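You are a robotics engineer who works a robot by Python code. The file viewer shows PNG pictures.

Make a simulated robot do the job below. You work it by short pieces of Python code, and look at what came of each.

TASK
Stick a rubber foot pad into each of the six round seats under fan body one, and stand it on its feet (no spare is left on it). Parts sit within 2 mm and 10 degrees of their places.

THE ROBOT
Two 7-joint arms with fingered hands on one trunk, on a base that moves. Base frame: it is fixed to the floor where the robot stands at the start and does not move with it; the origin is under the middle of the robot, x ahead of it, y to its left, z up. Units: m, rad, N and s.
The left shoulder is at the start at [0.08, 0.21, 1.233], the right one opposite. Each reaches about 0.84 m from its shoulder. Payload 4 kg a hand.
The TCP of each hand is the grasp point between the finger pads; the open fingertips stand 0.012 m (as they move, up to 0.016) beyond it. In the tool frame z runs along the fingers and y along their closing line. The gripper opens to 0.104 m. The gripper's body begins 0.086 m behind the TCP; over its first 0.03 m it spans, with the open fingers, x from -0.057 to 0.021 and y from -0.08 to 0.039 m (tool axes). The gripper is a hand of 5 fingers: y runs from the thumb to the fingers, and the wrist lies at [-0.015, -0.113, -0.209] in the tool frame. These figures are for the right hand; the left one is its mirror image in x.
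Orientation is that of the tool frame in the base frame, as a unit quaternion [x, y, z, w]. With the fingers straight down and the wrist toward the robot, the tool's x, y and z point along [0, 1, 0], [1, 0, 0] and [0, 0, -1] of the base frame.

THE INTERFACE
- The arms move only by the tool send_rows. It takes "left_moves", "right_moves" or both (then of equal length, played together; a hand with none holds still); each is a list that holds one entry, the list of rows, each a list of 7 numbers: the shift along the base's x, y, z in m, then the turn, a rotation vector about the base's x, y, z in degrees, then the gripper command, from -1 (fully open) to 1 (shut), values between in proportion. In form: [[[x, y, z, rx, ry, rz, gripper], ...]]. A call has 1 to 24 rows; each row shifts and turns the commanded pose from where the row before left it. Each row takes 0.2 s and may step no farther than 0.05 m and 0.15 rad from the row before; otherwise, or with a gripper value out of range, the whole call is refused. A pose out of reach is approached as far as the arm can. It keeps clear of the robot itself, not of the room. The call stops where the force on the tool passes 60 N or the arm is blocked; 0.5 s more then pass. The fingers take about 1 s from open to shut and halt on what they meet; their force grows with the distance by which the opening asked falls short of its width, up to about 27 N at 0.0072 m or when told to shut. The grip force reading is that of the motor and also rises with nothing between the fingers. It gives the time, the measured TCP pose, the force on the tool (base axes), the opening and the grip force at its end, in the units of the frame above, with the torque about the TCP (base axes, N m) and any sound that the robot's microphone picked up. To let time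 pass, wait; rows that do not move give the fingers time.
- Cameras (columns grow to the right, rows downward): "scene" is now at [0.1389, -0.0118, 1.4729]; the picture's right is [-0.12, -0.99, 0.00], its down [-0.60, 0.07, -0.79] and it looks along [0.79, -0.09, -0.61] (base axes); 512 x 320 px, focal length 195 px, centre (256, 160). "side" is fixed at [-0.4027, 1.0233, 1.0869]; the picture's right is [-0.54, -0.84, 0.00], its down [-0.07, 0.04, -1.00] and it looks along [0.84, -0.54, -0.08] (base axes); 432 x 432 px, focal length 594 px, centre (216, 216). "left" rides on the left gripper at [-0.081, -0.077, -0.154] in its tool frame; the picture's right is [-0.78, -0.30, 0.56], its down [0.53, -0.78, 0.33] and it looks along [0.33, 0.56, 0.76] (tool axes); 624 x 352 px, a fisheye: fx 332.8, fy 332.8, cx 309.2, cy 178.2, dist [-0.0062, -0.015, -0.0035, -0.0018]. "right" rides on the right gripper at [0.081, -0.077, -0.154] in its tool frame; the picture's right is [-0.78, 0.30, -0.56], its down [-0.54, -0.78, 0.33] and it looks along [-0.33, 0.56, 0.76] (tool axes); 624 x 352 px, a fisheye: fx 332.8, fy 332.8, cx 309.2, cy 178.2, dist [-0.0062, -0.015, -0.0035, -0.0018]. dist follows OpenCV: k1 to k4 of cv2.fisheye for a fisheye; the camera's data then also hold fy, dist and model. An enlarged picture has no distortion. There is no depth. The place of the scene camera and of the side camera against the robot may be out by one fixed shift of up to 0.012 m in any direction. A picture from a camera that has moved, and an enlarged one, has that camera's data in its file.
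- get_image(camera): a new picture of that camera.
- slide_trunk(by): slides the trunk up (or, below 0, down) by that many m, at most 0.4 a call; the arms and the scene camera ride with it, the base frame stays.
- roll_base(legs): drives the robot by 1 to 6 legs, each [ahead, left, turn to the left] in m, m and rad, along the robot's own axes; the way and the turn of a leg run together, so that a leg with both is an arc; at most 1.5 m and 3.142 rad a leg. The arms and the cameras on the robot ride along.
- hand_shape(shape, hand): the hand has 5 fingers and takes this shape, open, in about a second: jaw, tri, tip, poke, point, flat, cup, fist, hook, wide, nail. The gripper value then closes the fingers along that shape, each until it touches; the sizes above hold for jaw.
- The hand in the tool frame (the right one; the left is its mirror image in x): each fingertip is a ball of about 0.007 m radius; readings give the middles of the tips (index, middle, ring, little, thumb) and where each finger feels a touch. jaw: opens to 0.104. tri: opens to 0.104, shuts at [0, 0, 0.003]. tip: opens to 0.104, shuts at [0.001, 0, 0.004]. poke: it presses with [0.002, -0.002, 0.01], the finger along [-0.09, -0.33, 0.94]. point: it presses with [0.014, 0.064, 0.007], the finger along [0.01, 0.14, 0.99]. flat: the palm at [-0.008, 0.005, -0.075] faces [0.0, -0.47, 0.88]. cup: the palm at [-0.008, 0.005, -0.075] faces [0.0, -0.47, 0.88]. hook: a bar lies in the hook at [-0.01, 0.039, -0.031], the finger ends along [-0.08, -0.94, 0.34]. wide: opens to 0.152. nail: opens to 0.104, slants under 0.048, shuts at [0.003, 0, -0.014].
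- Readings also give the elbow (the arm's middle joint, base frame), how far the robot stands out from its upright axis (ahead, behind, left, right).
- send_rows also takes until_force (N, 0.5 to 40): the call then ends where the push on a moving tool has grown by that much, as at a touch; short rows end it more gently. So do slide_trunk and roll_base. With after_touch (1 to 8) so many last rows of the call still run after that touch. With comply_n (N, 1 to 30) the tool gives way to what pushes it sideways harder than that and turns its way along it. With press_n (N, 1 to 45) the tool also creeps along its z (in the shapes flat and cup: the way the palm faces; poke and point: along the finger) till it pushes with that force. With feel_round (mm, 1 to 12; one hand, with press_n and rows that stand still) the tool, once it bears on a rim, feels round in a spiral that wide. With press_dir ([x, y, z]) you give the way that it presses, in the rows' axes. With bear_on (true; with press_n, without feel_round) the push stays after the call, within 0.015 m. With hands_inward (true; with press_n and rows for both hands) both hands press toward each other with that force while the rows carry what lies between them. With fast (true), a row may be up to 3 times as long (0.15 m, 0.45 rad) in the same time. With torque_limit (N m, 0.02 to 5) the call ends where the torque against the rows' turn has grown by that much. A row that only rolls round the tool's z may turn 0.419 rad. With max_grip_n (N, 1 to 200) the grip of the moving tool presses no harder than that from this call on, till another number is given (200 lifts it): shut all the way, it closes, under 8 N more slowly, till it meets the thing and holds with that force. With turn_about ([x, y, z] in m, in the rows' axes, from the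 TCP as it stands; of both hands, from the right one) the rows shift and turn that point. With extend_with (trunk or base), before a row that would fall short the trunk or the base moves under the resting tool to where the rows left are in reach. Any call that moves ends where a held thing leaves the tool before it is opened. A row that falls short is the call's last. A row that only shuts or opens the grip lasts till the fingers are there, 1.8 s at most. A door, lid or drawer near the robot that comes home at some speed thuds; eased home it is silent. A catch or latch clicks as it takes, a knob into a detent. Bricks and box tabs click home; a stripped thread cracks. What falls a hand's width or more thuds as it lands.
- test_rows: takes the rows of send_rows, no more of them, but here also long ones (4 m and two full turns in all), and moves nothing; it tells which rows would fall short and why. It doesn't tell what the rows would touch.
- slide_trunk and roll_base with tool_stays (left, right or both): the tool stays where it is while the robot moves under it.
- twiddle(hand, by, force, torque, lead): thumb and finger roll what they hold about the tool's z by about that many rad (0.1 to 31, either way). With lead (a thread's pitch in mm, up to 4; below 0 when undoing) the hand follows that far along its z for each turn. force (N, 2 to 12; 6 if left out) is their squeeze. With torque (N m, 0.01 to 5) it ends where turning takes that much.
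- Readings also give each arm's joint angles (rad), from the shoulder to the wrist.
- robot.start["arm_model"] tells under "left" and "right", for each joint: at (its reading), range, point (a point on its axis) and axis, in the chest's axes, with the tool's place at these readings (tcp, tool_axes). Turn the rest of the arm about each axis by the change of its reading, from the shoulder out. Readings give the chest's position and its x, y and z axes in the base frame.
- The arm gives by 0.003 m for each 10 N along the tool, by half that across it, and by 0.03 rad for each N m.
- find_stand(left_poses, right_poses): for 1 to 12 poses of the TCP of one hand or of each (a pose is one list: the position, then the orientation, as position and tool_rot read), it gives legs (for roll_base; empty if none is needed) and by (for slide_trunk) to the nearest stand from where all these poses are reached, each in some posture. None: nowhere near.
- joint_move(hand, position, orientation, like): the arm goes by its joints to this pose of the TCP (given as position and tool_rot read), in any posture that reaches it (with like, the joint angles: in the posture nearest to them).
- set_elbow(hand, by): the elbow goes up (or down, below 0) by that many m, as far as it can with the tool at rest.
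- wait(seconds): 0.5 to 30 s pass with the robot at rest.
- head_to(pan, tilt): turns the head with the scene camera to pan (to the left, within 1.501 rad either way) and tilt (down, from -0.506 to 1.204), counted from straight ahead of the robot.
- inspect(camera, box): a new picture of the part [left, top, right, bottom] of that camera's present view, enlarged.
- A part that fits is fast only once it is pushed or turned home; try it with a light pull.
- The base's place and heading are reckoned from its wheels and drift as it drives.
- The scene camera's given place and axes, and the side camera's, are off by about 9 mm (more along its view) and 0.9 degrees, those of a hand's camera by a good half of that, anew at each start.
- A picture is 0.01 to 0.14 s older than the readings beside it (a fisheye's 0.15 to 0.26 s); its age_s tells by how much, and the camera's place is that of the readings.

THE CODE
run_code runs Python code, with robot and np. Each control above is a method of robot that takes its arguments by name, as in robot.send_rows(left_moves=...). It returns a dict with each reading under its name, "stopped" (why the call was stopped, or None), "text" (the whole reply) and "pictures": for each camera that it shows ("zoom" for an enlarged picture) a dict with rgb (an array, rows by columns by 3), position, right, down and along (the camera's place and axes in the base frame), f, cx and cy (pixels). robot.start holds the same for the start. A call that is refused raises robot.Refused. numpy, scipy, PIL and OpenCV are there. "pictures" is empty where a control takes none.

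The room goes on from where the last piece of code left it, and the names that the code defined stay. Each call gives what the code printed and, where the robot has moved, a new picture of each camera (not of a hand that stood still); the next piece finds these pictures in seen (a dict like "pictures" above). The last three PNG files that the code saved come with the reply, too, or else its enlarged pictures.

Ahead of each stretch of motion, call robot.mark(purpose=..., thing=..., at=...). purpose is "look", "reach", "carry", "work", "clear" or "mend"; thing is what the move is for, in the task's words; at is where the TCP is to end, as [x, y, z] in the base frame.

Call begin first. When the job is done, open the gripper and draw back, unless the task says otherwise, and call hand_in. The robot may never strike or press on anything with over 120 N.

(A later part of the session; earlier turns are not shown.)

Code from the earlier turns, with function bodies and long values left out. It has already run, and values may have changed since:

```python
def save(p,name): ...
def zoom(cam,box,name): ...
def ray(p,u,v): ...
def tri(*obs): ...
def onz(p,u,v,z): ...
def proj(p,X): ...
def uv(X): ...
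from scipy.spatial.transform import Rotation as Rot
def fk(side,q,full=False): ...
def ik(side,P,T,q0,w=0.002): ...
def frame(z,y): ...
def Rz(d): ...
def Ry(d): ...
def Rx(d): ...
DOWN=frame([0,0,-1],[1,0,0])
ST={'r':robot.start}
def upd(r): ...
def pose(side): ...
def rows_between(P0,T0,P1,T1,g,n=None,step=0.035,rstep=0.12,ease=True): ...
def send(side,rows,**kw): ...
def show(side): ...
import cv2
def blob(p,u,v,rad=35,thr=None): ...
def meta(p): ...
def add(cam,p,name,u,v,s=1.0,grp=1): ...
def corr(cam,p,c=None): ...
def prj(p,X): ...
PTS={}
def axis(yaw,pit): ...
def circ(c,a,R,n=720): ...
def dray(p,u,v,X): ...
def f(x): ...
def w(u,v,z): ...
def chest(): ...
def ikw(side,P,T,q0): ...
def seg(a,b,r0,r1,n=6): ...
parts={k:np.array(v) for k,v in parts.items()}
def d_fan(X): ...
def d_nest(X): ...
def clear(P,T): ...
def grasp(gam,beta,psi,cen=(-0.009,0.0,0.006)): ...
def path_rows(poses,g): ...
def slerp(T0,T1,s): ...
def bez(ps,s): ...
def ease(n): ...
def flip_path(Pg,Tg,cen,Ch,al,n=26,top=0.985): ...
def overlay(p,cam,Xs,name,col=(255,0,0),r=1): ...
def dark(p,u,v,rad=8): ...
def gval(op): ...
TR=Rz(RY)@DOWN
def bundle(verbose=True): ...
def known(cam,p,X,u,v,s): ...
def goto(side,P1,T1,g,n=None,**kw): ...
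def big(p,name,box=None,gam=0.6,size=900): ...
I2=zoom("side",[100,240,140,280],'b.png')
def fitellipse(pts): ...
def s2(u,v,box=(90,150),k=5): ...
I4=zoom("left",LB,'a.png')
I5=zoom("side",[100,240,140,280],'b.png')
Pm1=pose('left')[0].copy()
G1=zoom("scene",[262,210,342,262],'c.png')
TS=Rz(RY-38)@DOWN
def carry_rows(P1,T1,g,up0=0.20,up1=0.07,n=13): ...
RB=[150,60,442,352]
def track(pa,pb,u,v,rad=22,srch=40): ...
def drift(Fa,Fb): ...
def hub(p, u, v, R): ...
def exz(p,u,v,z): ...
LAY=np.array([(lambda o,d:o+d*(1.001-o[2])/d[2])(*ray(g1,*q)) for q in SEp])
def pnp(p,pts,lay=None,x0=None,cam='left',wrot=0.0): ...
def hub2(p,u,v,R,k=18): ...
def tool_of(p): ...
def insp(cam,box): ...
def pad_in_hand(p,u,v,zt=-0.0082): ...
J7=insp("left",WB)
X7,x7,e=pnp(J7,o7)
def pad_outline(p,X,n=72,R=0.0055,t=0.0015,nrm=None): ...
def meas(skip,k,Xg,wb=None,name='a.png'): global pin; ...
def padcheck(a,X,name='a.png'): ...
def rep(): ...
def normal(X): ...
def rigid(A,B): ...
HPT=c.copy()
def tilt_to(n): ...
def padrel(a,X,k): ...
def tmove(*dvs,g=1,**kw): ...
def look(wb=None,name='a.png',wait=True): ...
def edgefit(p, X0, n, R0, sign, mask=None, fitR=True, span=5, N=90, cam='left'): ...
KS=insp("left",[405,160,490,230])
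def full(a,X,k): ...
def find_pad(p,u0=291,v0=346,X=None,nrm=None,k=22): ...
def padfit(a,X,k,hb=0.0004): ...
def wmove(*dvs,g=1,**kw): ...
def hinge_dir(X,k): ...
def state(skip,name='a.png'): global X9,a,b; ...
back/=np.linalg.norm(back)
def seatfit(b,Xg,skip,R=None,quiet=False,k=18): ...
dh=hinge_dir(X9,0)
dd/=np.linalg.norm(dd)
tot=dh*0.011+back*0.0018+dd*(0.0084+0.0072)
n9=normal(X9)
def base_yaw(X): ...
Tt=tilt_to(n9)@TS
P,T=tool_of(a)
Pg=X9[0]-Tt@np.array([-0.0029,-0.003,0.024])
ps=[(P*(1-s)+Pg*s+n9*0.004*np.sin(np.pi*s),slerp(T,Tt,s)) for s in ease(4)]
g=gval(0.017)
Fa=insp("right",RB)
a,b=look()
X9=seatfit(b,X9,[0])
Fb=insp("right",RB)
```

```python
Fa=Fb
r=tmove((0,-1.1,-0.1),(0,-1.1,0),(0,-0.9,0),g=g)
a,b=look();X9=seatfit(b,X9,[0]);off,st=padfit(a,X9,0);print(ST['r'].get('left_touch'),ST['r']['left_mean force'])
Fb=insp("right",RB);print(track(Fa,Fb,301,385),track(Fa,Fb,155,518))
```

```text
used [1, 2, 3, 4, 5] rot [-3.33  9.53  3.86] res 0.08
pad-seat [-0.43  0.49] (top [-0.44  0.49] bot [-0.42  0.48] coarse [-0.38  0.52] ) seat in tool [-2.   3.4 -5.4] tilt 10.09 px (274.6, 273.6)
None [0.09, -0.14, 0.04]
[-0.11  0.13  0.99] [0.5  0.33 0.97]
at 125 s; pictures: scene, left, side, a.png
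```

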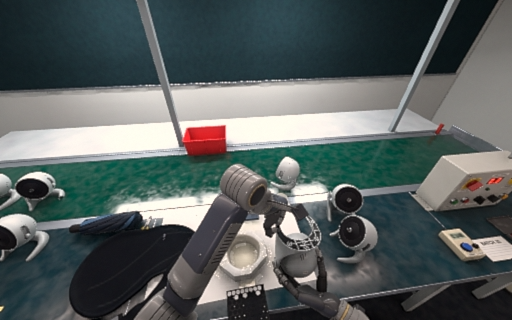

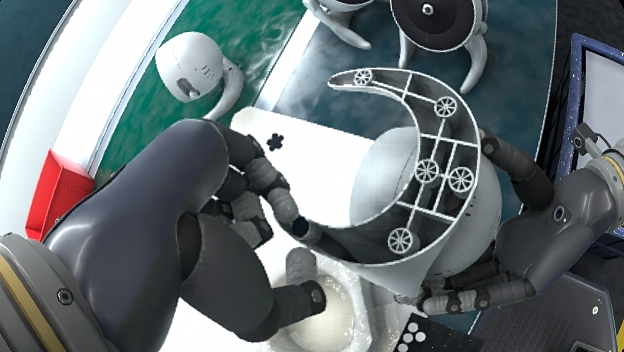

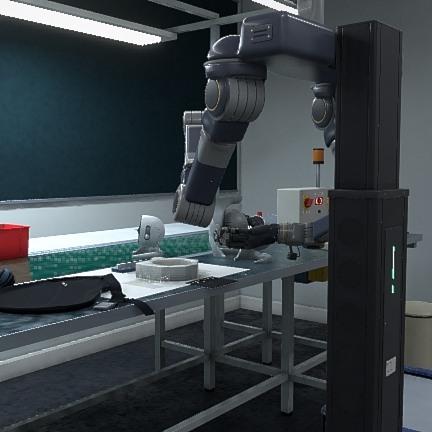

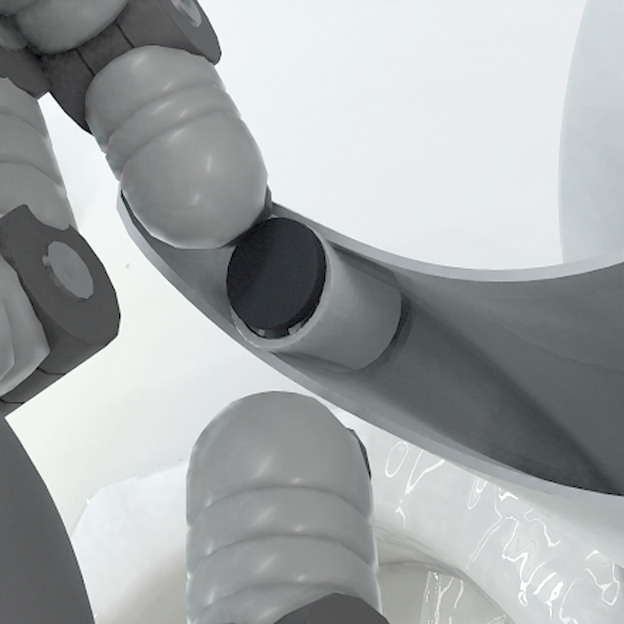

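```python
Fa=Fb
r=tmove((0,0,-0.9),g=g)
a,b=look();X9=seatfit(b,X9,[0]);off,st=padfit(a,X9,0)
r=tmove((0,-1.3,0),g=g)
a,b=look();X9=seatfit(b,X9,[0]);off,st=padfit(a,X9,0);print(ST['r'].get('left_touch'),ST['r']['left_mean force'])
Fb=insp("right",RB);print(track(Fa,Fb,301,385),track(Fa,Fb,155,518))
```

```text
used [1, 2, 3, 4, 5] rot [-3.48  9.7   3.84] res 0.07
pad-seat [-0.37  0.51] (top [-0.38  0.49] bot [-0.37  0.54] coarse [-0.36  0.48] ) seat in tool [-2.3  3.8 -3.8] tilt 10.3 px (285.8, 272.4)
used [1, 2, 3, 4, 5] rot [-3.46  9.72  3.8 ] res 0.1
pad-seat [-0.4   0.51] (top [-0.42  0.47] bot [-0.38  0.56] coarse [-0.4   0.58] ) seat in tool [-2.3  5.  -3.6] tilt 10.31 px (283.3, 262.1)
None [0.06, -0.18, 0.34]
[0.25 0.07 0.99] [-0.29  0.02  0.98]
at 127 s; pictures: scene, side, a.png
```

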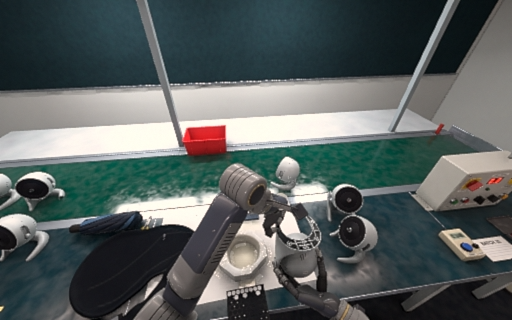

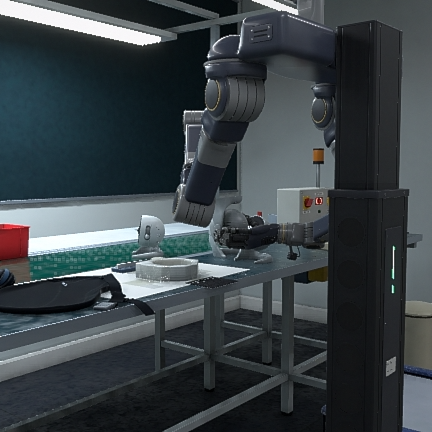

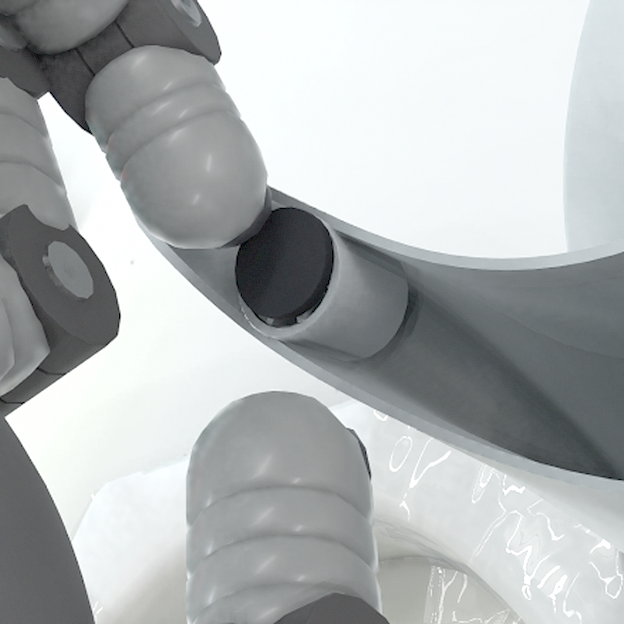

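```python
r=tmove((0,1.3,0),(0,0,1.1),g=g)
a,b=look(name='b.png');X9=seatfit(b,X9,[0]);off,st=padfit(a,X9,0);print(ST['r'].get('left_touch'))
if -5.25<st[2]<-4.4:
    Fa=insp("right",RB)
    dy=5.6-st[1]
    r=tmove((0,-dy/2,0),(0,-dy/2,0),g=g)
    a,b=look();X9=seatfit(b,X9,[0]);off,st=padfit(a,X9,0);print(ST['r'].get('left_touch'),ST['r']['left_mean force'])
    Fb=insp("right",RB);print(track(Fa,Fb,301,385),track(Fa,Fb,155,518))
```

```text
used [1, 2, 3, 4, 5] rot [-3.73  9.67  3.62] res 0.11
pad-seat [-0.39  0.48] (top [-0.42  0.45] bot [-0.37  0.51] coarse [-0.39  0.57] ) seat in tool [-1.8  3.3 -4.8] tilt 10.37 px (277.4, 276.7)
None
used [1, 2, 3, 4, 5] rot [-3.93  8.92  3.83] res 0.1
pad-seat [-0.37  0.51] (top [-0.38  0.49] bot [-0.37  0.54] coarse [-0.27  0.56] ) seat in tool [-2.8  3.8 -5.5] tilt 9.75 px (278.5, 266.1)
[[-0.0045, 0.0108, -0.0073], None, None, None, None] [-0.04, -0.72, -0.1]
[-0.62  0.54  0.98] [3.45 0.81 0.87]
at 130 s; pictures: scene, side, b.png, a.png
```

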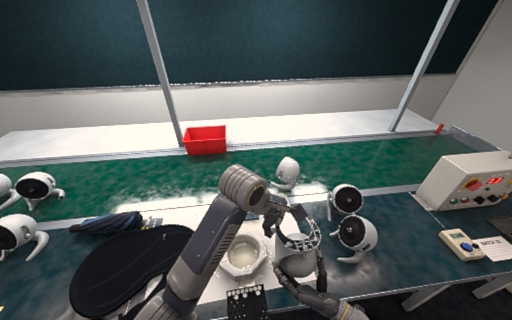

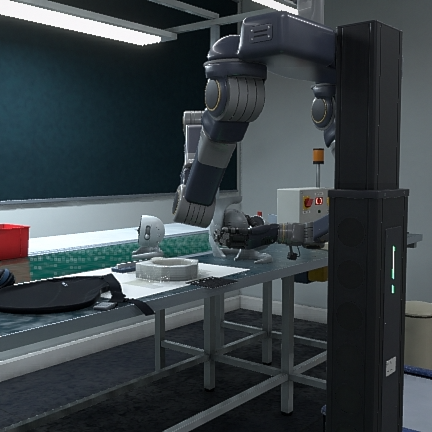

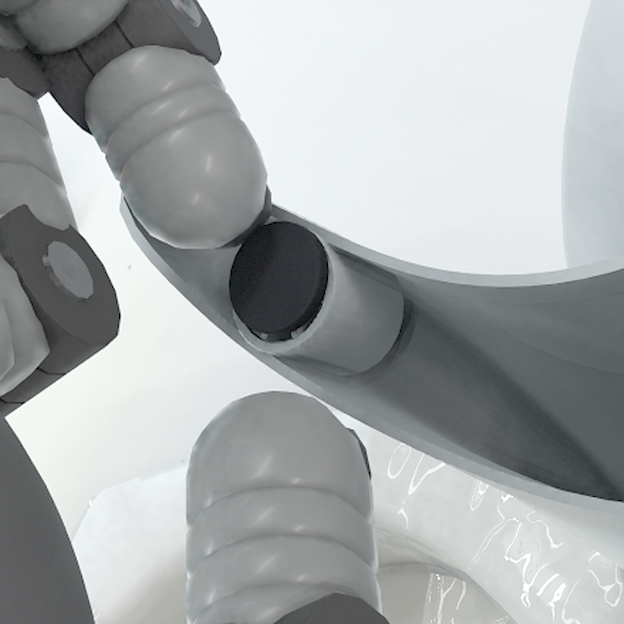

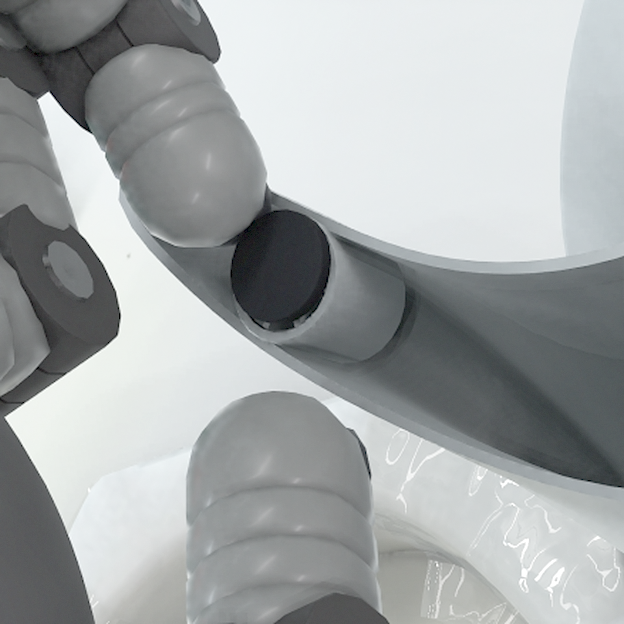

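```python
for i in range(2):
    r=tmove((0,-0.4,-0.8),g=g)
    a,b=look(name='ab'[i]+'.png');X9=seatfit(b,X9,[0]);off,st=padfit(a,X9,0);print(ST['r'].get('left_touch'),ST['r']['left_mean force'])
    Fb=insp("right",RB);print(track(Fa,Fb,301,385),track(Fa,Fb,155,518))
    if abs(off[1]-0.5)>0.3 or st[2]>-4.3:break
```

```text
used [1, 2, 3, 4, 5] rot [-3.42  9.17  4.17] res 0.09
pad-seat [-0.41  0.49] (top [-0.41  0.48] bot [-0.42  0.5 ] coarse [-0.33  0.54] ) seat in tool [-3.7  4.7 -4.4] tilt 9.78 px (290.1, 256.5)
None [0.29, 0.04, -0.44]
[-2.52 -1.58  0.96] [ 1.28 -0.05  0.95]
used [1, 2, 3, 4, 5] rot [-3.61  8.8   4.27] res 0.09
pad-seat [-0.38  0.47] (top [-0.4   0.45] bot [-0.36  0.5 ] coarse [-0.33  0.53] ) seat in tool [-3.8  4.7 -4.1] tilt 9.51 px (292.4, 256.8)
[[-0.0045, 0.0114, -0.0074], None, None, None, None] [0.43, -0.4, -0.19]
[-3.44 -1.69  0.96] [3.03 0.84 0.9 ]
at 132 s; pictures: scene, side, a.png, b.png
```

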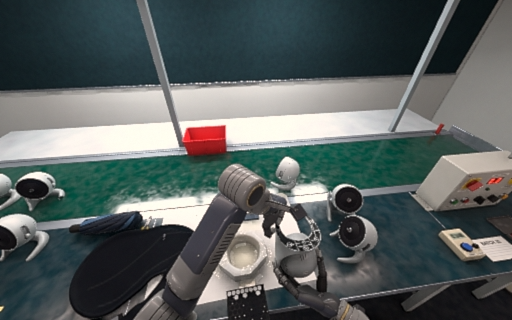

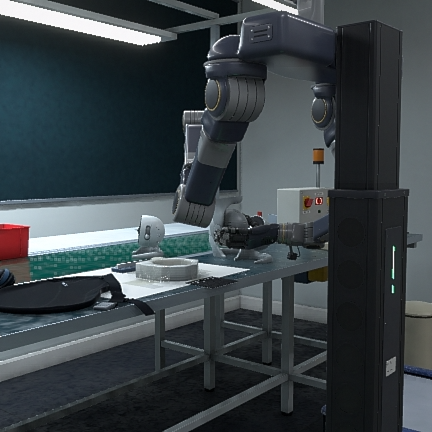

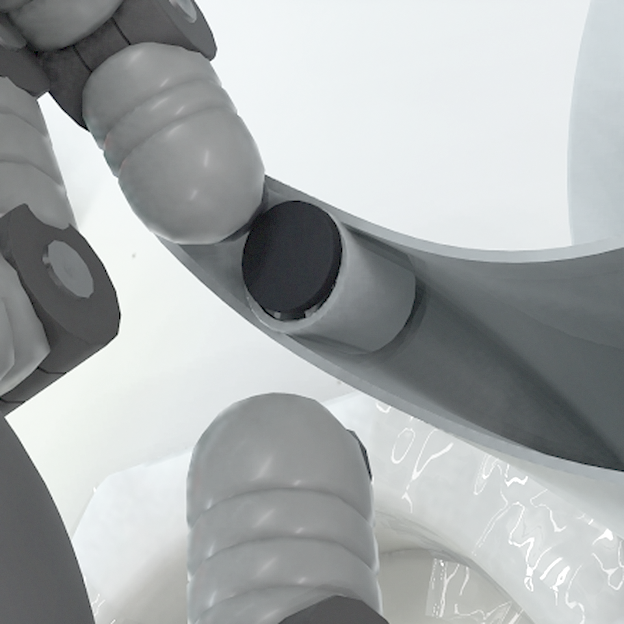

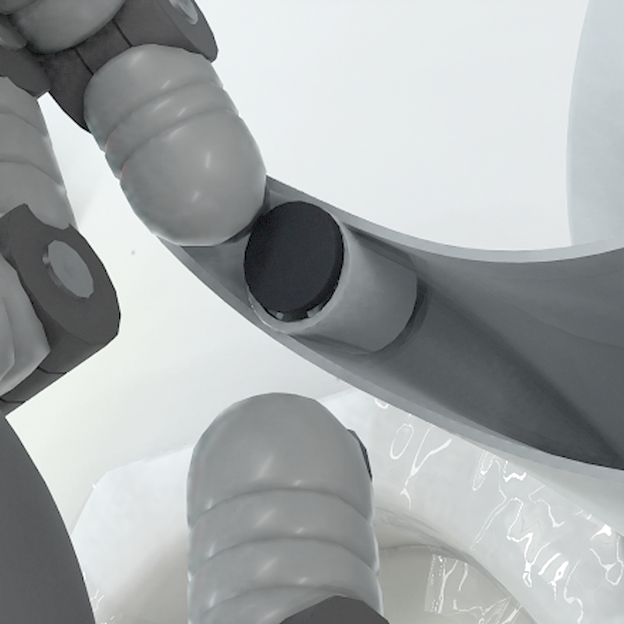

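```python
nq=Rot.from_rotvec(np.radians([-3.5,9.75,3.8])).apply([0,0,1.])
PR,TRt=pose('right')
Rl=tilt_to(nq).T
PH2=HPT+Rl@(PR-HPT)+[0,0,0.015];TH2=Rl@TRt
for nm,(P_,T_) in (('now',(PR,TRt)),('new',(PH2,TH2))):
    print(nm,{k:(uv((P_+S[:,:3]@T_.T)[np.argmin((P_+S[:,:3]@T_.T)[:,2]-S[:,3])]).tolist(),round(float(((P_+S[:,:3]@T_.T)[:,2]-S[:,3]).min()),3)) for k,S in parts.items() if k in('palm','wrist','cam','index')})
sc=corr('scene',robot.get_image(camera='scene')['pictures']['scene'])
print('edge',uv(onz(sc,300,306,0.781)),uv(onz(sc,400,291,0.781)))
print(robot.test_rows(right_moves=[rows_between(PR,TRt,PH2,TH2,1,n=4)])['text'][:200])
# landmarks on the stand: rib crossings
Gs=zoom("scene",[262,210,342,262],'a.png');save(J7,'b.png')
```

```text
now {'index': ([0.972, -0.21, 0.86], 0.851), 'palm': ([0.931, -0.257, 0.867], 0.851), 'wrist': ([0.798, -0.377, 0.893], 0.843), 'cam': ([0.891, -0.387, 0.828], 0.8)}
new {'index': ([0.95, -0.251, 0.868], 0.858), 'palm': ([0.94, -0.256, 0.869], 0.853), 'wrist': ([0.805, -0.376, 0.87], 0.82), 'cam': ([0.907, -0.386, 0.822], 0.794)}
edge [ 0.919 -0.253  0.781] [ 0.917 -0.57   0.781]
every row is in reach
right fingertips at the last pose, as now bent (base frame): [[1.03, 0.12, 0.898], [1.022, 0.124, 0.914], [1.004, 0.129, 0.922], [0.982, 0.121, 0.925], [1.038, 0.018, 0.96]]
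at 132 s; pictures: scene, side, a.png, b.png
```

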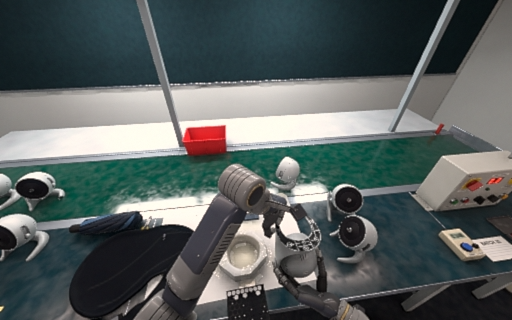

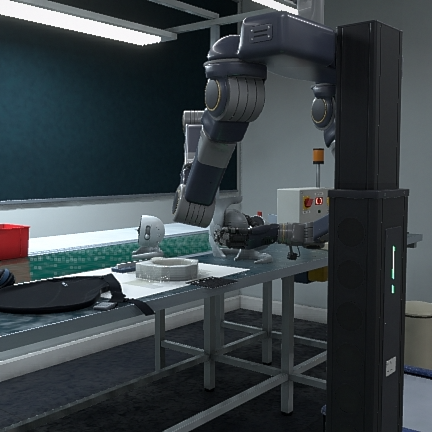

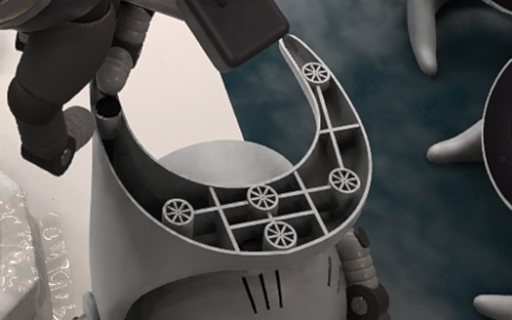

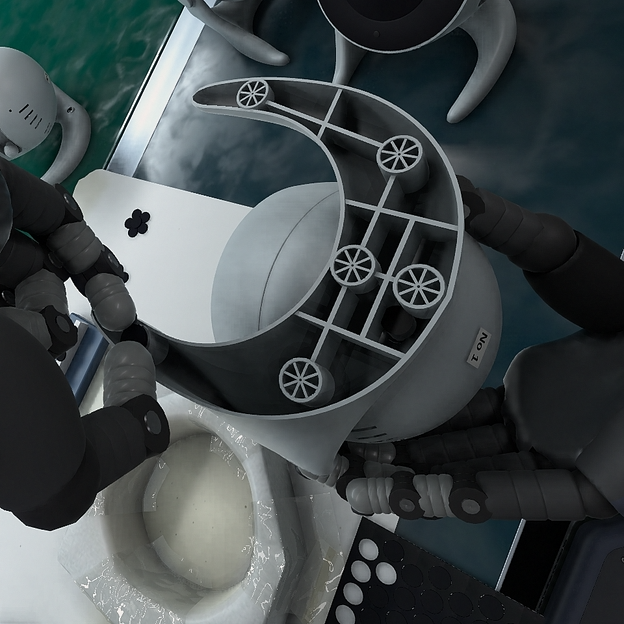

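```python
def to_lay(X):
    R_,t_=rigid(X,LAY);return R_,t_
views=[('left',J7,X7),('left',b,X9),('scene',G1,LAY),('left',KS,None)]
cr0=[(328,324),(379,209),(324,125),(388,276)]
q=corr('left',J7);R_,t_=to_lay(X7);CR=[]
for u,v in cr0:
    h=hub(J7,u,v,8);o,d=ray(q,*h[:2]);o=R_.apply(o)+t_;d=R_.apply(d);CR.append(o+d*(1.0003-o[2])/d[2])
CR=np.array(CR);rays_=[[] for _ in CR]
for cam,p,X in views[:3]:
    R_,t_=to_lay(X);q=corr(cam,p)
    for j,cpt in enumerate(CR):
        u,v=prj(q,R_.inv().apply(cpt-t_));h=hub(p,int(round(u)),int(round(v)),8 if cam=='left' else 6)
        o,d=ray(q,*h[:2]);o=R_.apply(o)+t_;d=R_.apply(d);rays_[j].append((o,d));print(cam,j,np.round(h,2),np.round([u,v],1))
for j,(i1,i2) in enumerate([(1,2),(2,4),(4,5),(2,3)]):
    e=LAY[i2]-LAY[i1];m=np.cross(e,[0,0,1]);m/=np.linalg.norm(m)
    print(j,[round(float((o+d*((LAY[i1]-o)@m)/(d@m))[2]-1.001)*1000,2) for o,d in rays_[j]],[round(float(d@m),2) for o,d in rays_[j]])
    A=sum(np.eye(3)-np.outer(d,d) for o,d in rays_[j]);bb=sum((np.eye(3)-np.outer(d,d))@o for o,d in rays_[j]);print('   tri',(np.linalg.solve(A,bb)-[0,0,1.001])*1000)
```

```text
left 0 [327.57 324.96   0.99] [327.6 325. ]
left 1 [378.27 208.83   1.  ] [378.3 208.8]
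left 2 [324.21 123.41   0.97] [324.2 123.4]
left 3 [387.15 277.21   0.95] [387.1 277.2]
left 0 [322.94 283.71   0.98] [323.  283.5]
left 1 [364.64 167.88   0.99] [364.6 167.7]
left 2 [306.56  91.76   0.97] [306.5  91.6]
left 3 [377.68 232.22   0.94] [377.7 232. ]
scene 0 [235.56 235.54   0.98] [235.8 235.3]
scene 1 [325.89 224.44   1.  ] [325.9 224.1]
scene 2 [358.18 155.46   0.98] [358.1 155.5]
scene 3 [288.91 253.94   0.74] [289.1 253.5]
0 [-2.2, -2.12, -1.94] [-0.33, -0.35, -0.44]
   tri [1004.126    77.7546   -1.3797]
1 [-2.15, -2.16, -1.94] [-0.31, -0.32, -0.42]
   tri [1015.6345   41.9449   -1.3763]
2 [-0.4, -0.58, -0.25] [0.29, 0.33, 0.23]
   tri [1049.2591   27.2194   -1.2201]
3 [-1.38, -1.47, -1.55] [-0.2, -0.26, -0.28]
   tri [1000.5987   56.814    -1.6727]
at 132 s; pictures: none, as the robot has not moved
```

```python
CRS=np.array([np.linalg.solve(sum(np.eye(3)-np.outer(d,d) for o,d in rs),sum((np.eye(3)-np.outer(d,d))@o for o,d in rs)) for rs in rays_])
for j in range(4):
    o,d=rays_[j][0];CRS[j]=o+d*(1.001-0.0014-o[2])/d[2]
LM=np.r_[LAY,CRS]
Pc,Tc=tool_of(a);Pr,Tr=pose('left');CMD={'P':(Pc+Pr)/2,'T':Tr}
print(Pc,Pr)
def go(poses,g,extra=None,**kw):
    rows=path_rows([(CMD['P'],CMD['T'])]+list(poses),g)
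    assert len(rows)<=24
    if extra is not None: kw['right_moves']=[extra]
    r=upd(robot.send_rows(left_moves=[rows],**kw))
    if r['stopped']: CMD['P'],CMD['T']=pose('left')
    else: CMD['P'],CMD['T']=np.array(poses[-1][0]),poses[-1][1]
    return r
def step(*dvs,g=1,frame='tool',**kw):
    P=CMD['P'].copy();ps=[]
    for dv in dvs:
        P=P+(CMD['T']@np.array(dv,float) if frame=='tool' else np.array(dv,float))*0.001;ps.append((P,CMD['T']))
    return go(ps,g,**kw)
def arc(P1,T1,up0,up1,n,P0=None,T0=None):
    P0=CMD['P'] if P0 is None else P0;T0=CMD['T'] if T0 is None else T0
    return [(bez([P0,P0+up0,P1+up1,P1],s),slerp(T0,T1,np.clip((s-.04)/.9,0,1))) for s in ease(n)[1:]]
PICK0=Pm1.copy();RDIR=(PTS['pad5']-PTS['pad0'])/5;RDIR[2]=0;print(RDIR,np.linalg.norm(RDIR))
gp=gval(0.019)
P1=PICK0+RDIR*1+[0,0,0.005]
robot.mark(purpose="reach",thing="rubber foot pad",at=list(map(float,P1-[0,0,0.005])))
Pa=CMD['P']+CMD['T']@np.array([0,0.002,-0.004])
ps=[(Pa,CMD['T'])]+arc(P1,TR,np.array([0.02,0.005,0.08]),np.array([0,0,0.20]),14,P0=Pa)
print(np.array([uv(p) for p,_ in ps]))
ex=[[0,0,0,0,0,0,1]]*6+rows_between(PR,TRt,PH2,TH2,1,n=7)+[[0,0,0,0,0,0,1]]*2
t=robot.test_rows(left_moves=[path_rows([(CMD['P'],CMD['T'])]+ps,gp)],right_moves=[ex]);print(t['text'][:100]);assert 'every row' in t['text']
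r=go(ps,gp,extra=ex)
a,b=look(wb=[250,60,540,300]);save(b,'c.png')
SZ=[100,240,140,280]
s1=insp("side",SZ);big(s1,'b.png',(110,150,350,330),size=960)
print(tool_of(a)[0]-CMD['P'],pose('left')[0]-CMD['P'],ST['r']['left_opening'])
```

```text
[1.0594 0.1377 0.9862] [1.059  0.1391 0.9847]
[ 0.0073 -0.0221  0.    ] 0.023245570666369765
[[ 1.052 -0.197  0.989]
 [ 1.055 -0.196  0.998]
 [ 1.065 -0.193  1.011]
 [ 1.079 -0.185  1.019]
 [ 1.097 -0.175  1.022]
 [ 1.117 -0.162  1.02 ]
 [ 1.138 -0.148  1.013]
 [ 1.16  -0.134  1.001]
 [ 1.182 -0.119  0.984]
 [ 1.202 -0.105  0.961]
 [ 1.22  -0.093  0.935]
 [ 1.235 -0.082  0.903]
 [ 1.246 -0.074  0.866]
 [ 1.252 -0.07   0.825]
 [ 1.253 -0.07   0.802]]
every row is in reach
left fingertips at the last pose, as now bent (base frame): [[1.227, 0.323, 0.
[-0.0019 -0.0023  0.0017] [-0.0018 -0.0005  0.0015] 0.0187
at 137 s; pictures: scene, right, left, side, a.png, c.png, b.png
```

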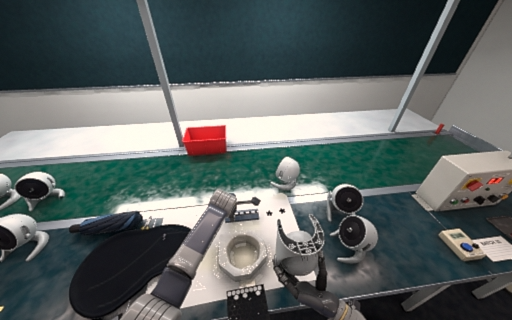

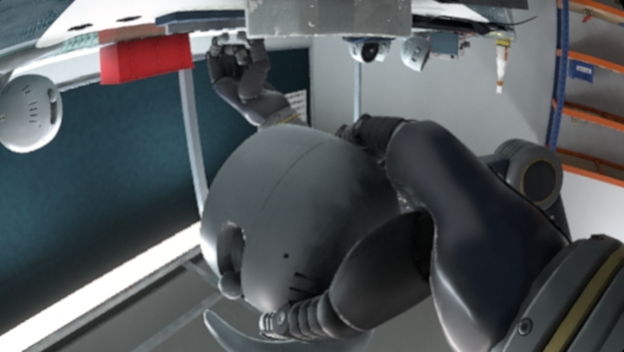

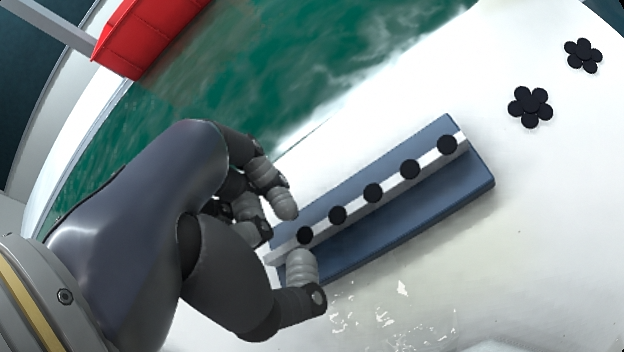

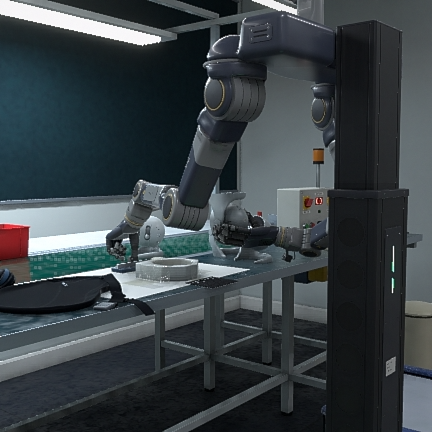

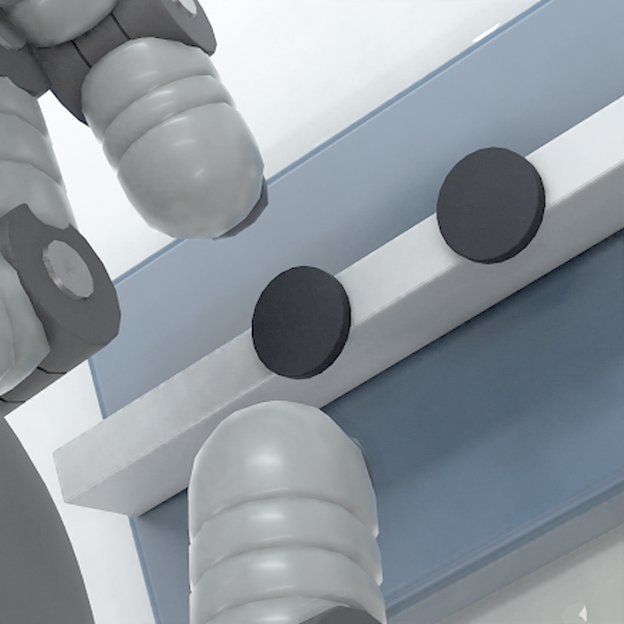

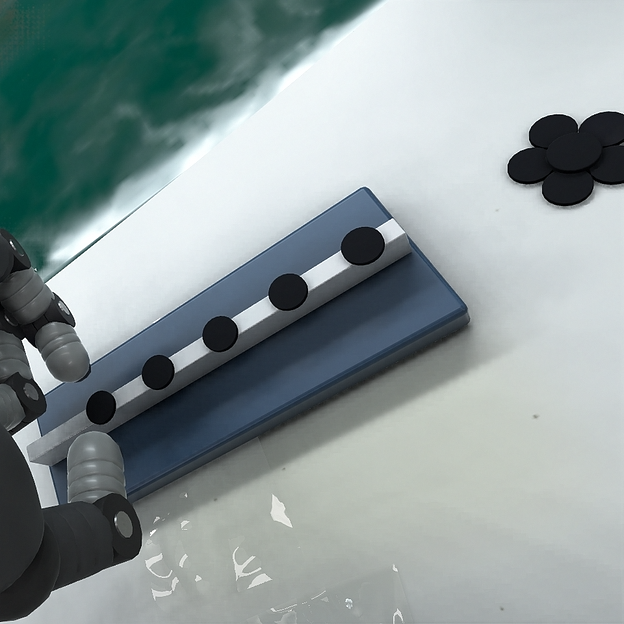

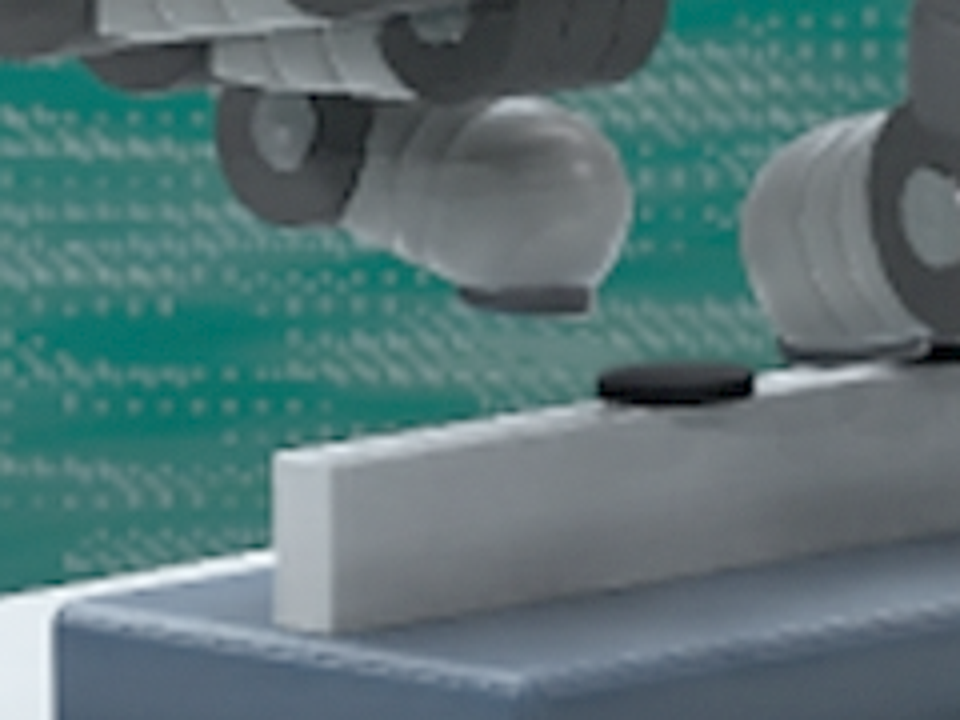

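```python
def gray(p): return np.array(p['rgb']).astype('float32').mean(2)
def side_pad(p,k):
    q=corr('side',p);u,v=prj(q,PTS['pad%d'%k]);im=cv2.GaussianBlur(gray(p),(0,0),0.6)
    t=cv2.GaussianBlur(gray(I2),(0,0),0.6)[250:264,194:236]   # pad 0, centre (214.2,256.2)
    m=np.zeros_like(t);cv2.ellipse(m,(20,6),(20,6),0,0,360,1,-1);m=m/m.sum()
    S=cv2.filter2D(im,-1,m,anchor=(20,6));u=int(u);v=int(v);w_=S[v-8:v+9,u-12:u+13];j,i=np.unravel_index(w_.argmin(),w_.shape)
    sub=lambda a,b,c:0.5*(a-c)/(a-2*b+c)
    j+=v-8;i+=u-12
    return np.array([i+sub(*S[j,i-1:i+2]),j+sub(*S[j-1:j+2,i])])
SP={k:side_pad(I2,k) for k in (0,1)};print(SP,side_pad(s1,1))
HT=np.array(I5['rgb']).astype('float32')[198:250,140:198]   # index tip in the first good pick
def side_tip(p):
    m=cv2.matchTemplate(np.array(p['rgb']).astype('float32'),HT,cv2.TM_CCOEFF_NORMED);j,i=np.unravel_index(m.argmax(),m.shape)
    sub=lambda a,b,c:0.5*(a-c)/(a-2*b+c)
    return np.array([i+sub(*m[j,i-1:i+2]),j+sub(*m[j-1:j+2,i])]),round(float(m.max()),2)
REF_S=(side_tip(I5)[0]-SP[0])*np.linalg.norm(PTS['pad0']-I5['position'])/I5['f']
def padc(a,u,v):
    x=blob(a,u,v,70);return np.array(x[:2])
REF_PAD=pad_in_hand(I4,*padc(I4,288,337),zt=-0.0077);print(REF_PAD)
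def pick_offset(k,a,s,spad):
    P,T=tool_of(a);q=corr('left',a);u,v=padc(a,*PADPX);o,d=ray(q,u,v)
    qs=corr('side',s);os_,ds=ray(qs,*spad);tip,sc=side_tip(s)
    rel=(tip-spad)*np.linalg.norm(PTS['pad%d'%k]-s['position'])/s['f']-REF_S   # hand minus reference, along side right/down
    e1=np.array(qs['right']);e1=e1-ds*(e1@ds);e1/=np.linalg.norm(e1);e2=np.cross(ds,e1)
    X0=P+T@REF_PAD;M=np.eye(3)-np.outer(d,d)
    A=np.r_[M,[0.3*e1],[e2]];y=np.r_[M@(o-X0),-0.3*rel[0],-rel[1]]
    D=np.linalg.lstsq(A,y,rcond=None)[0];print('need mm (tool)',(T.T@D*1000).round(2),'res',((A@D-y)*1000).round(2),sc,(round(u,1),round(v,1)));return D
PADPX=(301,322)
D=pick_offset(1,a,s1,side_pad(s1,1))
```

```text
{0: array([213.5047, 255.9855]), 1: array([277.8729, 245.8749])} [277.8969 245.8843]
[-0.0021 -0.0033 -0.0077]
need mm (tool) [0.8  3.23 5.12] res [-0.03 -0.05 -0.04 -0.19 -0.04] 0.91 (np.float64(300.9), np.float64(322.4))
at 137 s; pictures: none, as the robot has not moved
```

```python
SPAD={k:side_pad(s1,k) for k in (1,)}
for k in range(2,6): SPAD[k]=side_pad(I2,k)
print(SPAD)
dt=CMD['T'].T@D*1000
r=step((dt[0],dt[1]-0.2,2.0),(0,0,dt[2]-2.4),g=gp)
a,b=look();s1=insp("side",SZ);big(s1,'b.png',(170,150,410,330),size=960)
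PADPX=(288,337);D=pick_offset(1,a,s1,SPAD[1])
```

```text
Traceback (most recent call last):
  File "code103", line 3, in <module>
    for k in range(2,6): SPAD[k]=side_pad(I2,k)
                                 ~~~~~~~~^^^^^^
  File "code102", line 7, in side_pad
    S=cv2.filter2D(im,-1,m,anchor=(20,6));u=int(u);v=int(v);w_=S[v-8:v+9,u-12:u+13];j,i=np.unravel_index(w_.argmin(),w_.shape)
                                                                                                         ~~~~~~~~~^^
ValueError: attempt to get argmin of an empty sequence
at 137 s; pictures: none, as the robot has not moved
```

```python
def sbox(k): 
    x=100+6*max(k-1,0);return [x,240,x+40,280]
dt=CMD['T'].T@D*1000
r=step((dt[0],dt[1]-0.2,2.0),(0,0,dt[2]-2.4),g=gp)
a,b=look();s1=insp("side",sbox(1));big(s1,'b.png',(170,150,410,330),size=960)
PADPX=(288,337);D=pick_offset(1,a,s1,SPAD[1])
```

```text
need mm (tool) [ 0.49 -0.61  1.04] res [-0.03 -0.05 -0.04 -0.18 -0.04] 0.88 (np.float64(290.2), np.float64(347.6))
at 138 s; pictures: scene, left, side, a.png, b.png
```

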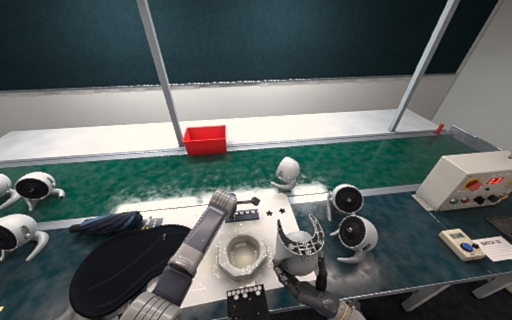

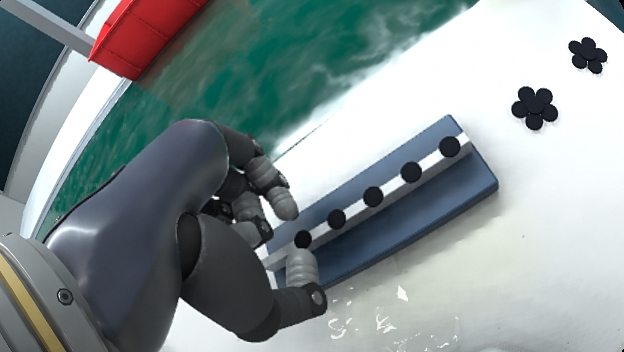

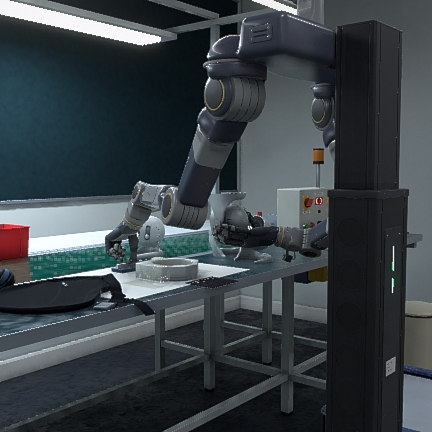

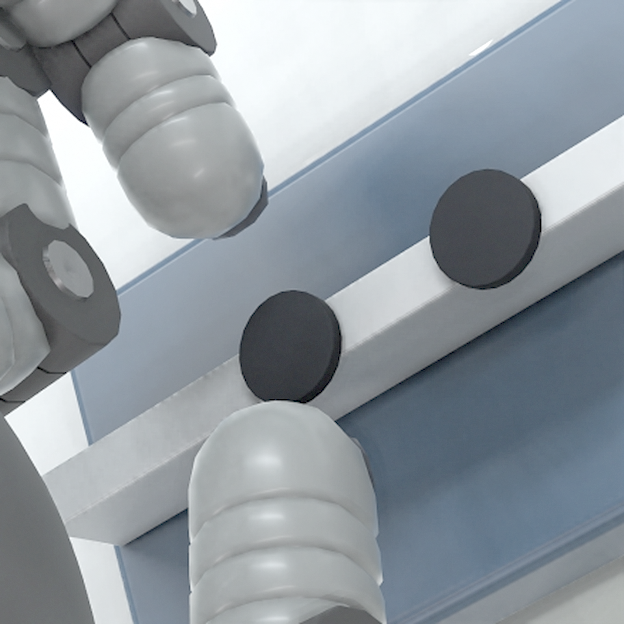

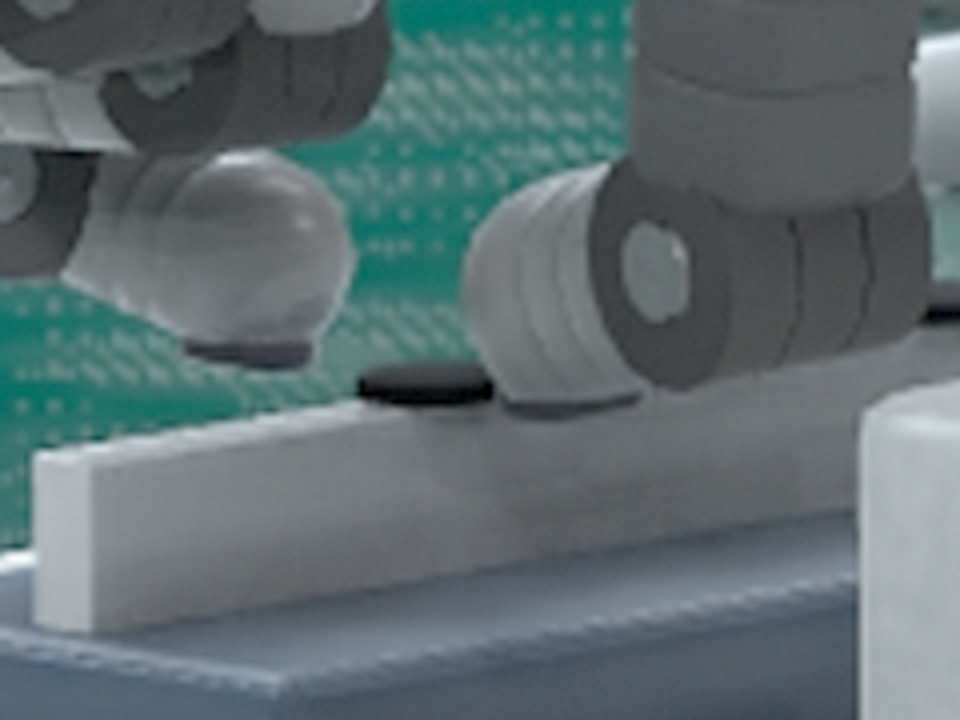

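```python
def pinch_and_lift(dt):
    r=step(tuple(dt),(0,0,0),g=gp)
    r=step((0,0,0),g=1,max_grip_n=4);print('pinch',r['left_opening'],r.get('left_touch'))
    ok=0.0025<r['left_opening']<0.008
    return ok
Gs=zoom("scene",[262,205,342,257],'c.png')
ok=pinch_and_lift((0.3,-0.5,0.6))
if ok:
    r=step((0,0,-3),(0,0,-6),(0,0,-8))
    a,b=look();s1=insp("side",sbox(1));big(s1,'b.png',(170,110,410,290),size=960);print(ST['r']['left_opening'],ST['r'].get('left_touch'),find_pad(a))
```

```text
pinch 0.0045 [[-0.0038, 0.0032, -0.0068], None, None, None, [-0.0054, -0.0084, -0.0082]]
0.0042 [[-0.0052, 0.0024, -0.0073], None, None, None, [-0.0054, -0.008, -0.0072]] (np.float64(305.0), np.float64(346.0), 0.85)
at 142 s; pictures: scene, left, side, c.png, a.png, b.png
```

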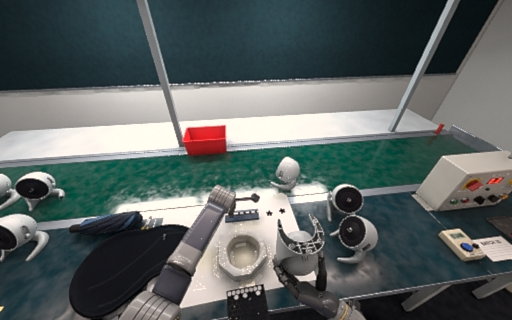

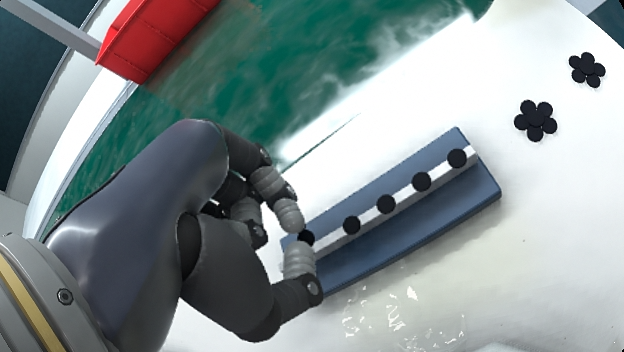

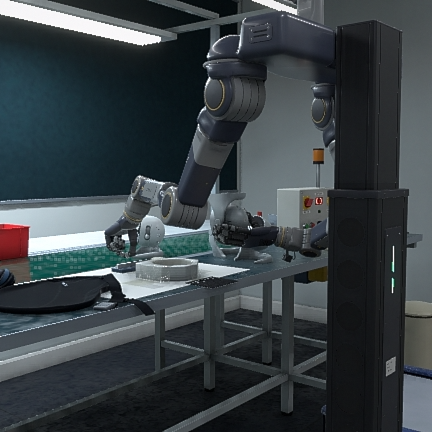

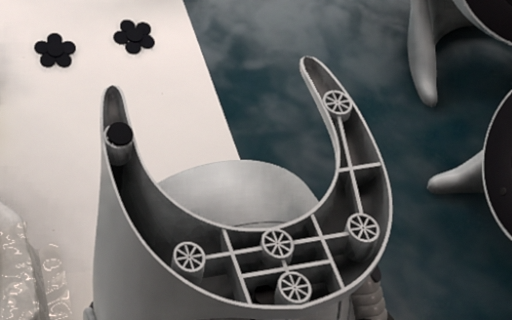

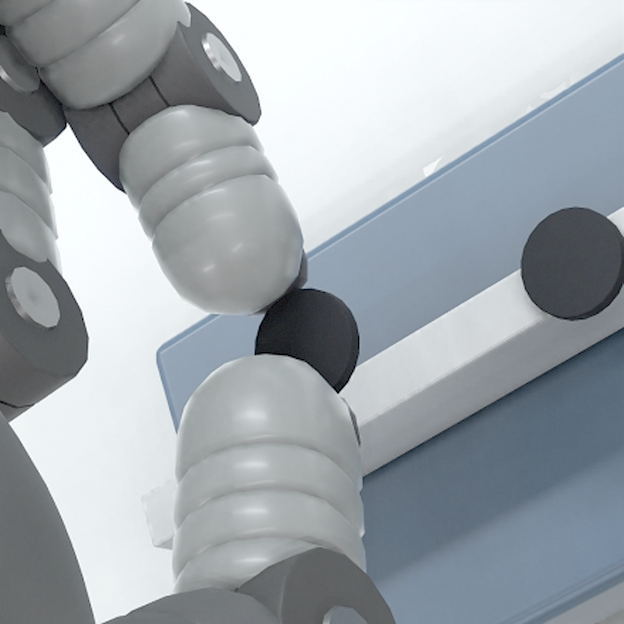

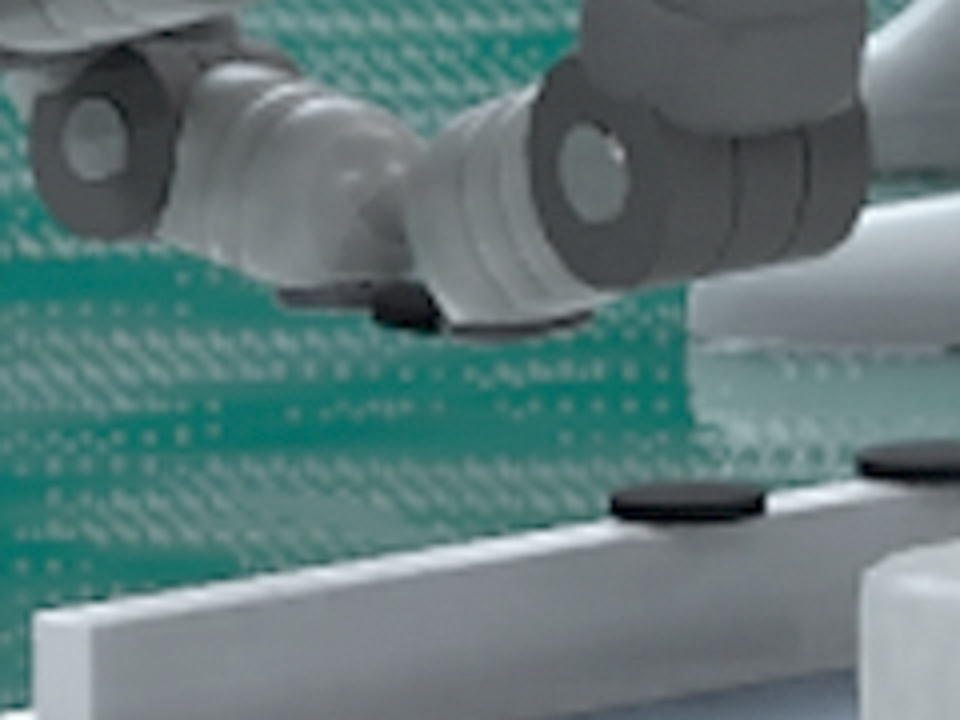

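```python
def sym_at(im,u,v,R):
    yy,xx=np.mgrid[-R:R+1,-R:R+1];m=xx**2+yy**2<=R*R
    if v-R<0 or u-R<0: return 0
    A=im[v-R:v+R+1,u-R:u+R+1]
    if A.shape!=m.shape: return 0
    B=A[::-1,::-1][m];A=A[m];mu=A.mean();A=A-mu;B=B-mu
    return (A@B)/(A@A+1e-6) if A.std()>10 else 0
def trackbase(p,Xg,use,cam='left',K=24,wrot=60.0,quiet=False):
    # Xg: guess of the 10 landmarks; returns the fitted 10 landmarks
    q=corr(cam,p);im=cv2.GaussianBlur(gray(p),(0,0),0.8);n=normal(Xg[:6]);Hh,Ww=im.shape;maps={}
    for i in use:
        c=prj(q,Xg[i])
        if not(14<c[0]<Ww-14 and 14<c[1]<Hh-14):continue
        rad=np.linalg.norm(prj(q,circ(Xg[i],n,0.0055 if i<6 else 0.0028,24))-c,axis=1).min();R=int(np.clip(rad,6,30));u,v=np.round(c).astype(int)
        maps[i]=(np.array([[sym_at(im,u+a_,v+b_,R) for a_ in range(-K,K+1)] for b_ in range(-K,K+1)]),u,v,R)
    tot=sum((1 if i<6 else .5)*cv2.dilate(np.clip(M,0,1).astype('float32')**4,np.ones((7,7),'uint8')) for i,(M,_,_,_) in maps.items())
    tot=cv2.GaussianBlur(tot,(0,0),2);j,i_=np.unravel_index(tot.argmax(),tot.shape);o={}
    for i,(M,u,v,R) in maps.items():
        if i>=6: continue
        j0,i0=max(j-7,0),max(i_-7,0);S=M[j0:j+8,i0:i_+8];jj,ii=np.unravel_index(S.argmax(),S.shape)
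        h=hub(p,int(u+i0+ii-K),int(v+j0+jj-K),R)
        if h[2]>0.88:o[i]=h
    X=Xg
    if len(o)>=2: X,x,e=pnp(p,o,lay=Xg,cam=cam,wrot=wrot)
    for i,(M,u,v,R) in maps.items():
        if i<6: continue
        uu,vv=prj(q,X[i]) if len(o)>=2 and X is not Xg else (u+i_-K,v+j-K)
        h=hub(p,int(round(uu)),int(round(vv)),R)
        if h[2]>0.9:o[i]=h
    X,x,e=pnp(p,o,lay=Xg,cam=cam,wrot=wrot)
    if not quiet:print('used',list(o),'moved',(x[:3]*1000).round(1),np.degrees(x[3:]).round(2),'res',np.abs(e[:-3]).max().round(2),'n',normal(X[:6]).round(3))
    return X
def lm_from(X6):
    R_,t_=rigid(LAY,X6);return R_.apply(LM)+t_
o={i:hub2(Gs,*q,11,5) for i,q in {1:(188,256),2:(277,243),3:(294,287),4:(362,227),5:(337,102)}.items()}
Xs,x,e=pnp(Gs,o,cam='scene',x0=np.r_[0,0,.015,0,0,.07],wrot=0);print(x[:3],np.degrees(x[3:]),e.round(1))
XL=lm_from(Xs);XS_=XL.copy()
def seatT(X,yaw): return tilt_to(normal(X[:6])+[1e-7,0,0])@Rz(base_yaw(X)+yaw)@DOWN
u,v,_=find_pad(a);ZT=-0.0068;pin=pad_in_hand(a,u,v,ZT);print(pin)
Tk=seatT(XL,-30)
P1=XL[1]+[0.002,0.0,0.009]-Tk@pin
ps=arc(P1,Tk,np.array([0,0,0.22]),np.array([0.01,0.01,0.08]),14);print(np.array([uv(p) for p,_ in ps]))
t=robot.test_rows(left_moves=[path_rows([(CMD['P'],CMD['T'])]+ps,1)]);print(t['text'][:100])
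```

```text
[0.0017 0.0035 0.0081] [-1.2136  1.3696  2.2467] [-0.   0.   0.  -0.   0.  -0.  -0.   0.1  0.  -0.  -0.   0.   0. ]
[-0.0033 -0.0046 -0.0068]
[[ 1.254 -0.069  0.839]
 [ 1.246 -0.074  0.884]
 [ 1.23  -0.082  0.923]
 [ 1.209 -0.094  0.957]
 [ 1.184 -0.108  0.985]
 [ 1.156 -0.124  1.008]
 [ 1.126 -0.14   1.025]
 [ 1.096 -0.157  1.037]
 [ 1.068 -0.173  1.044]
 [ 1.041 -0.187  1.045]
 [ 1.019 -0.2    1.042]
 [ 1.001 -0.209  1.033]
 [ 0.991 -0.215  1.02 ]
 [ 0.988 -0.217  1.011]]
every row is in reach
left fingertips at the last pose, as now bent (base frame): [[1.013, 0.094, 1.
at 142 s; pictures: scene, side
```

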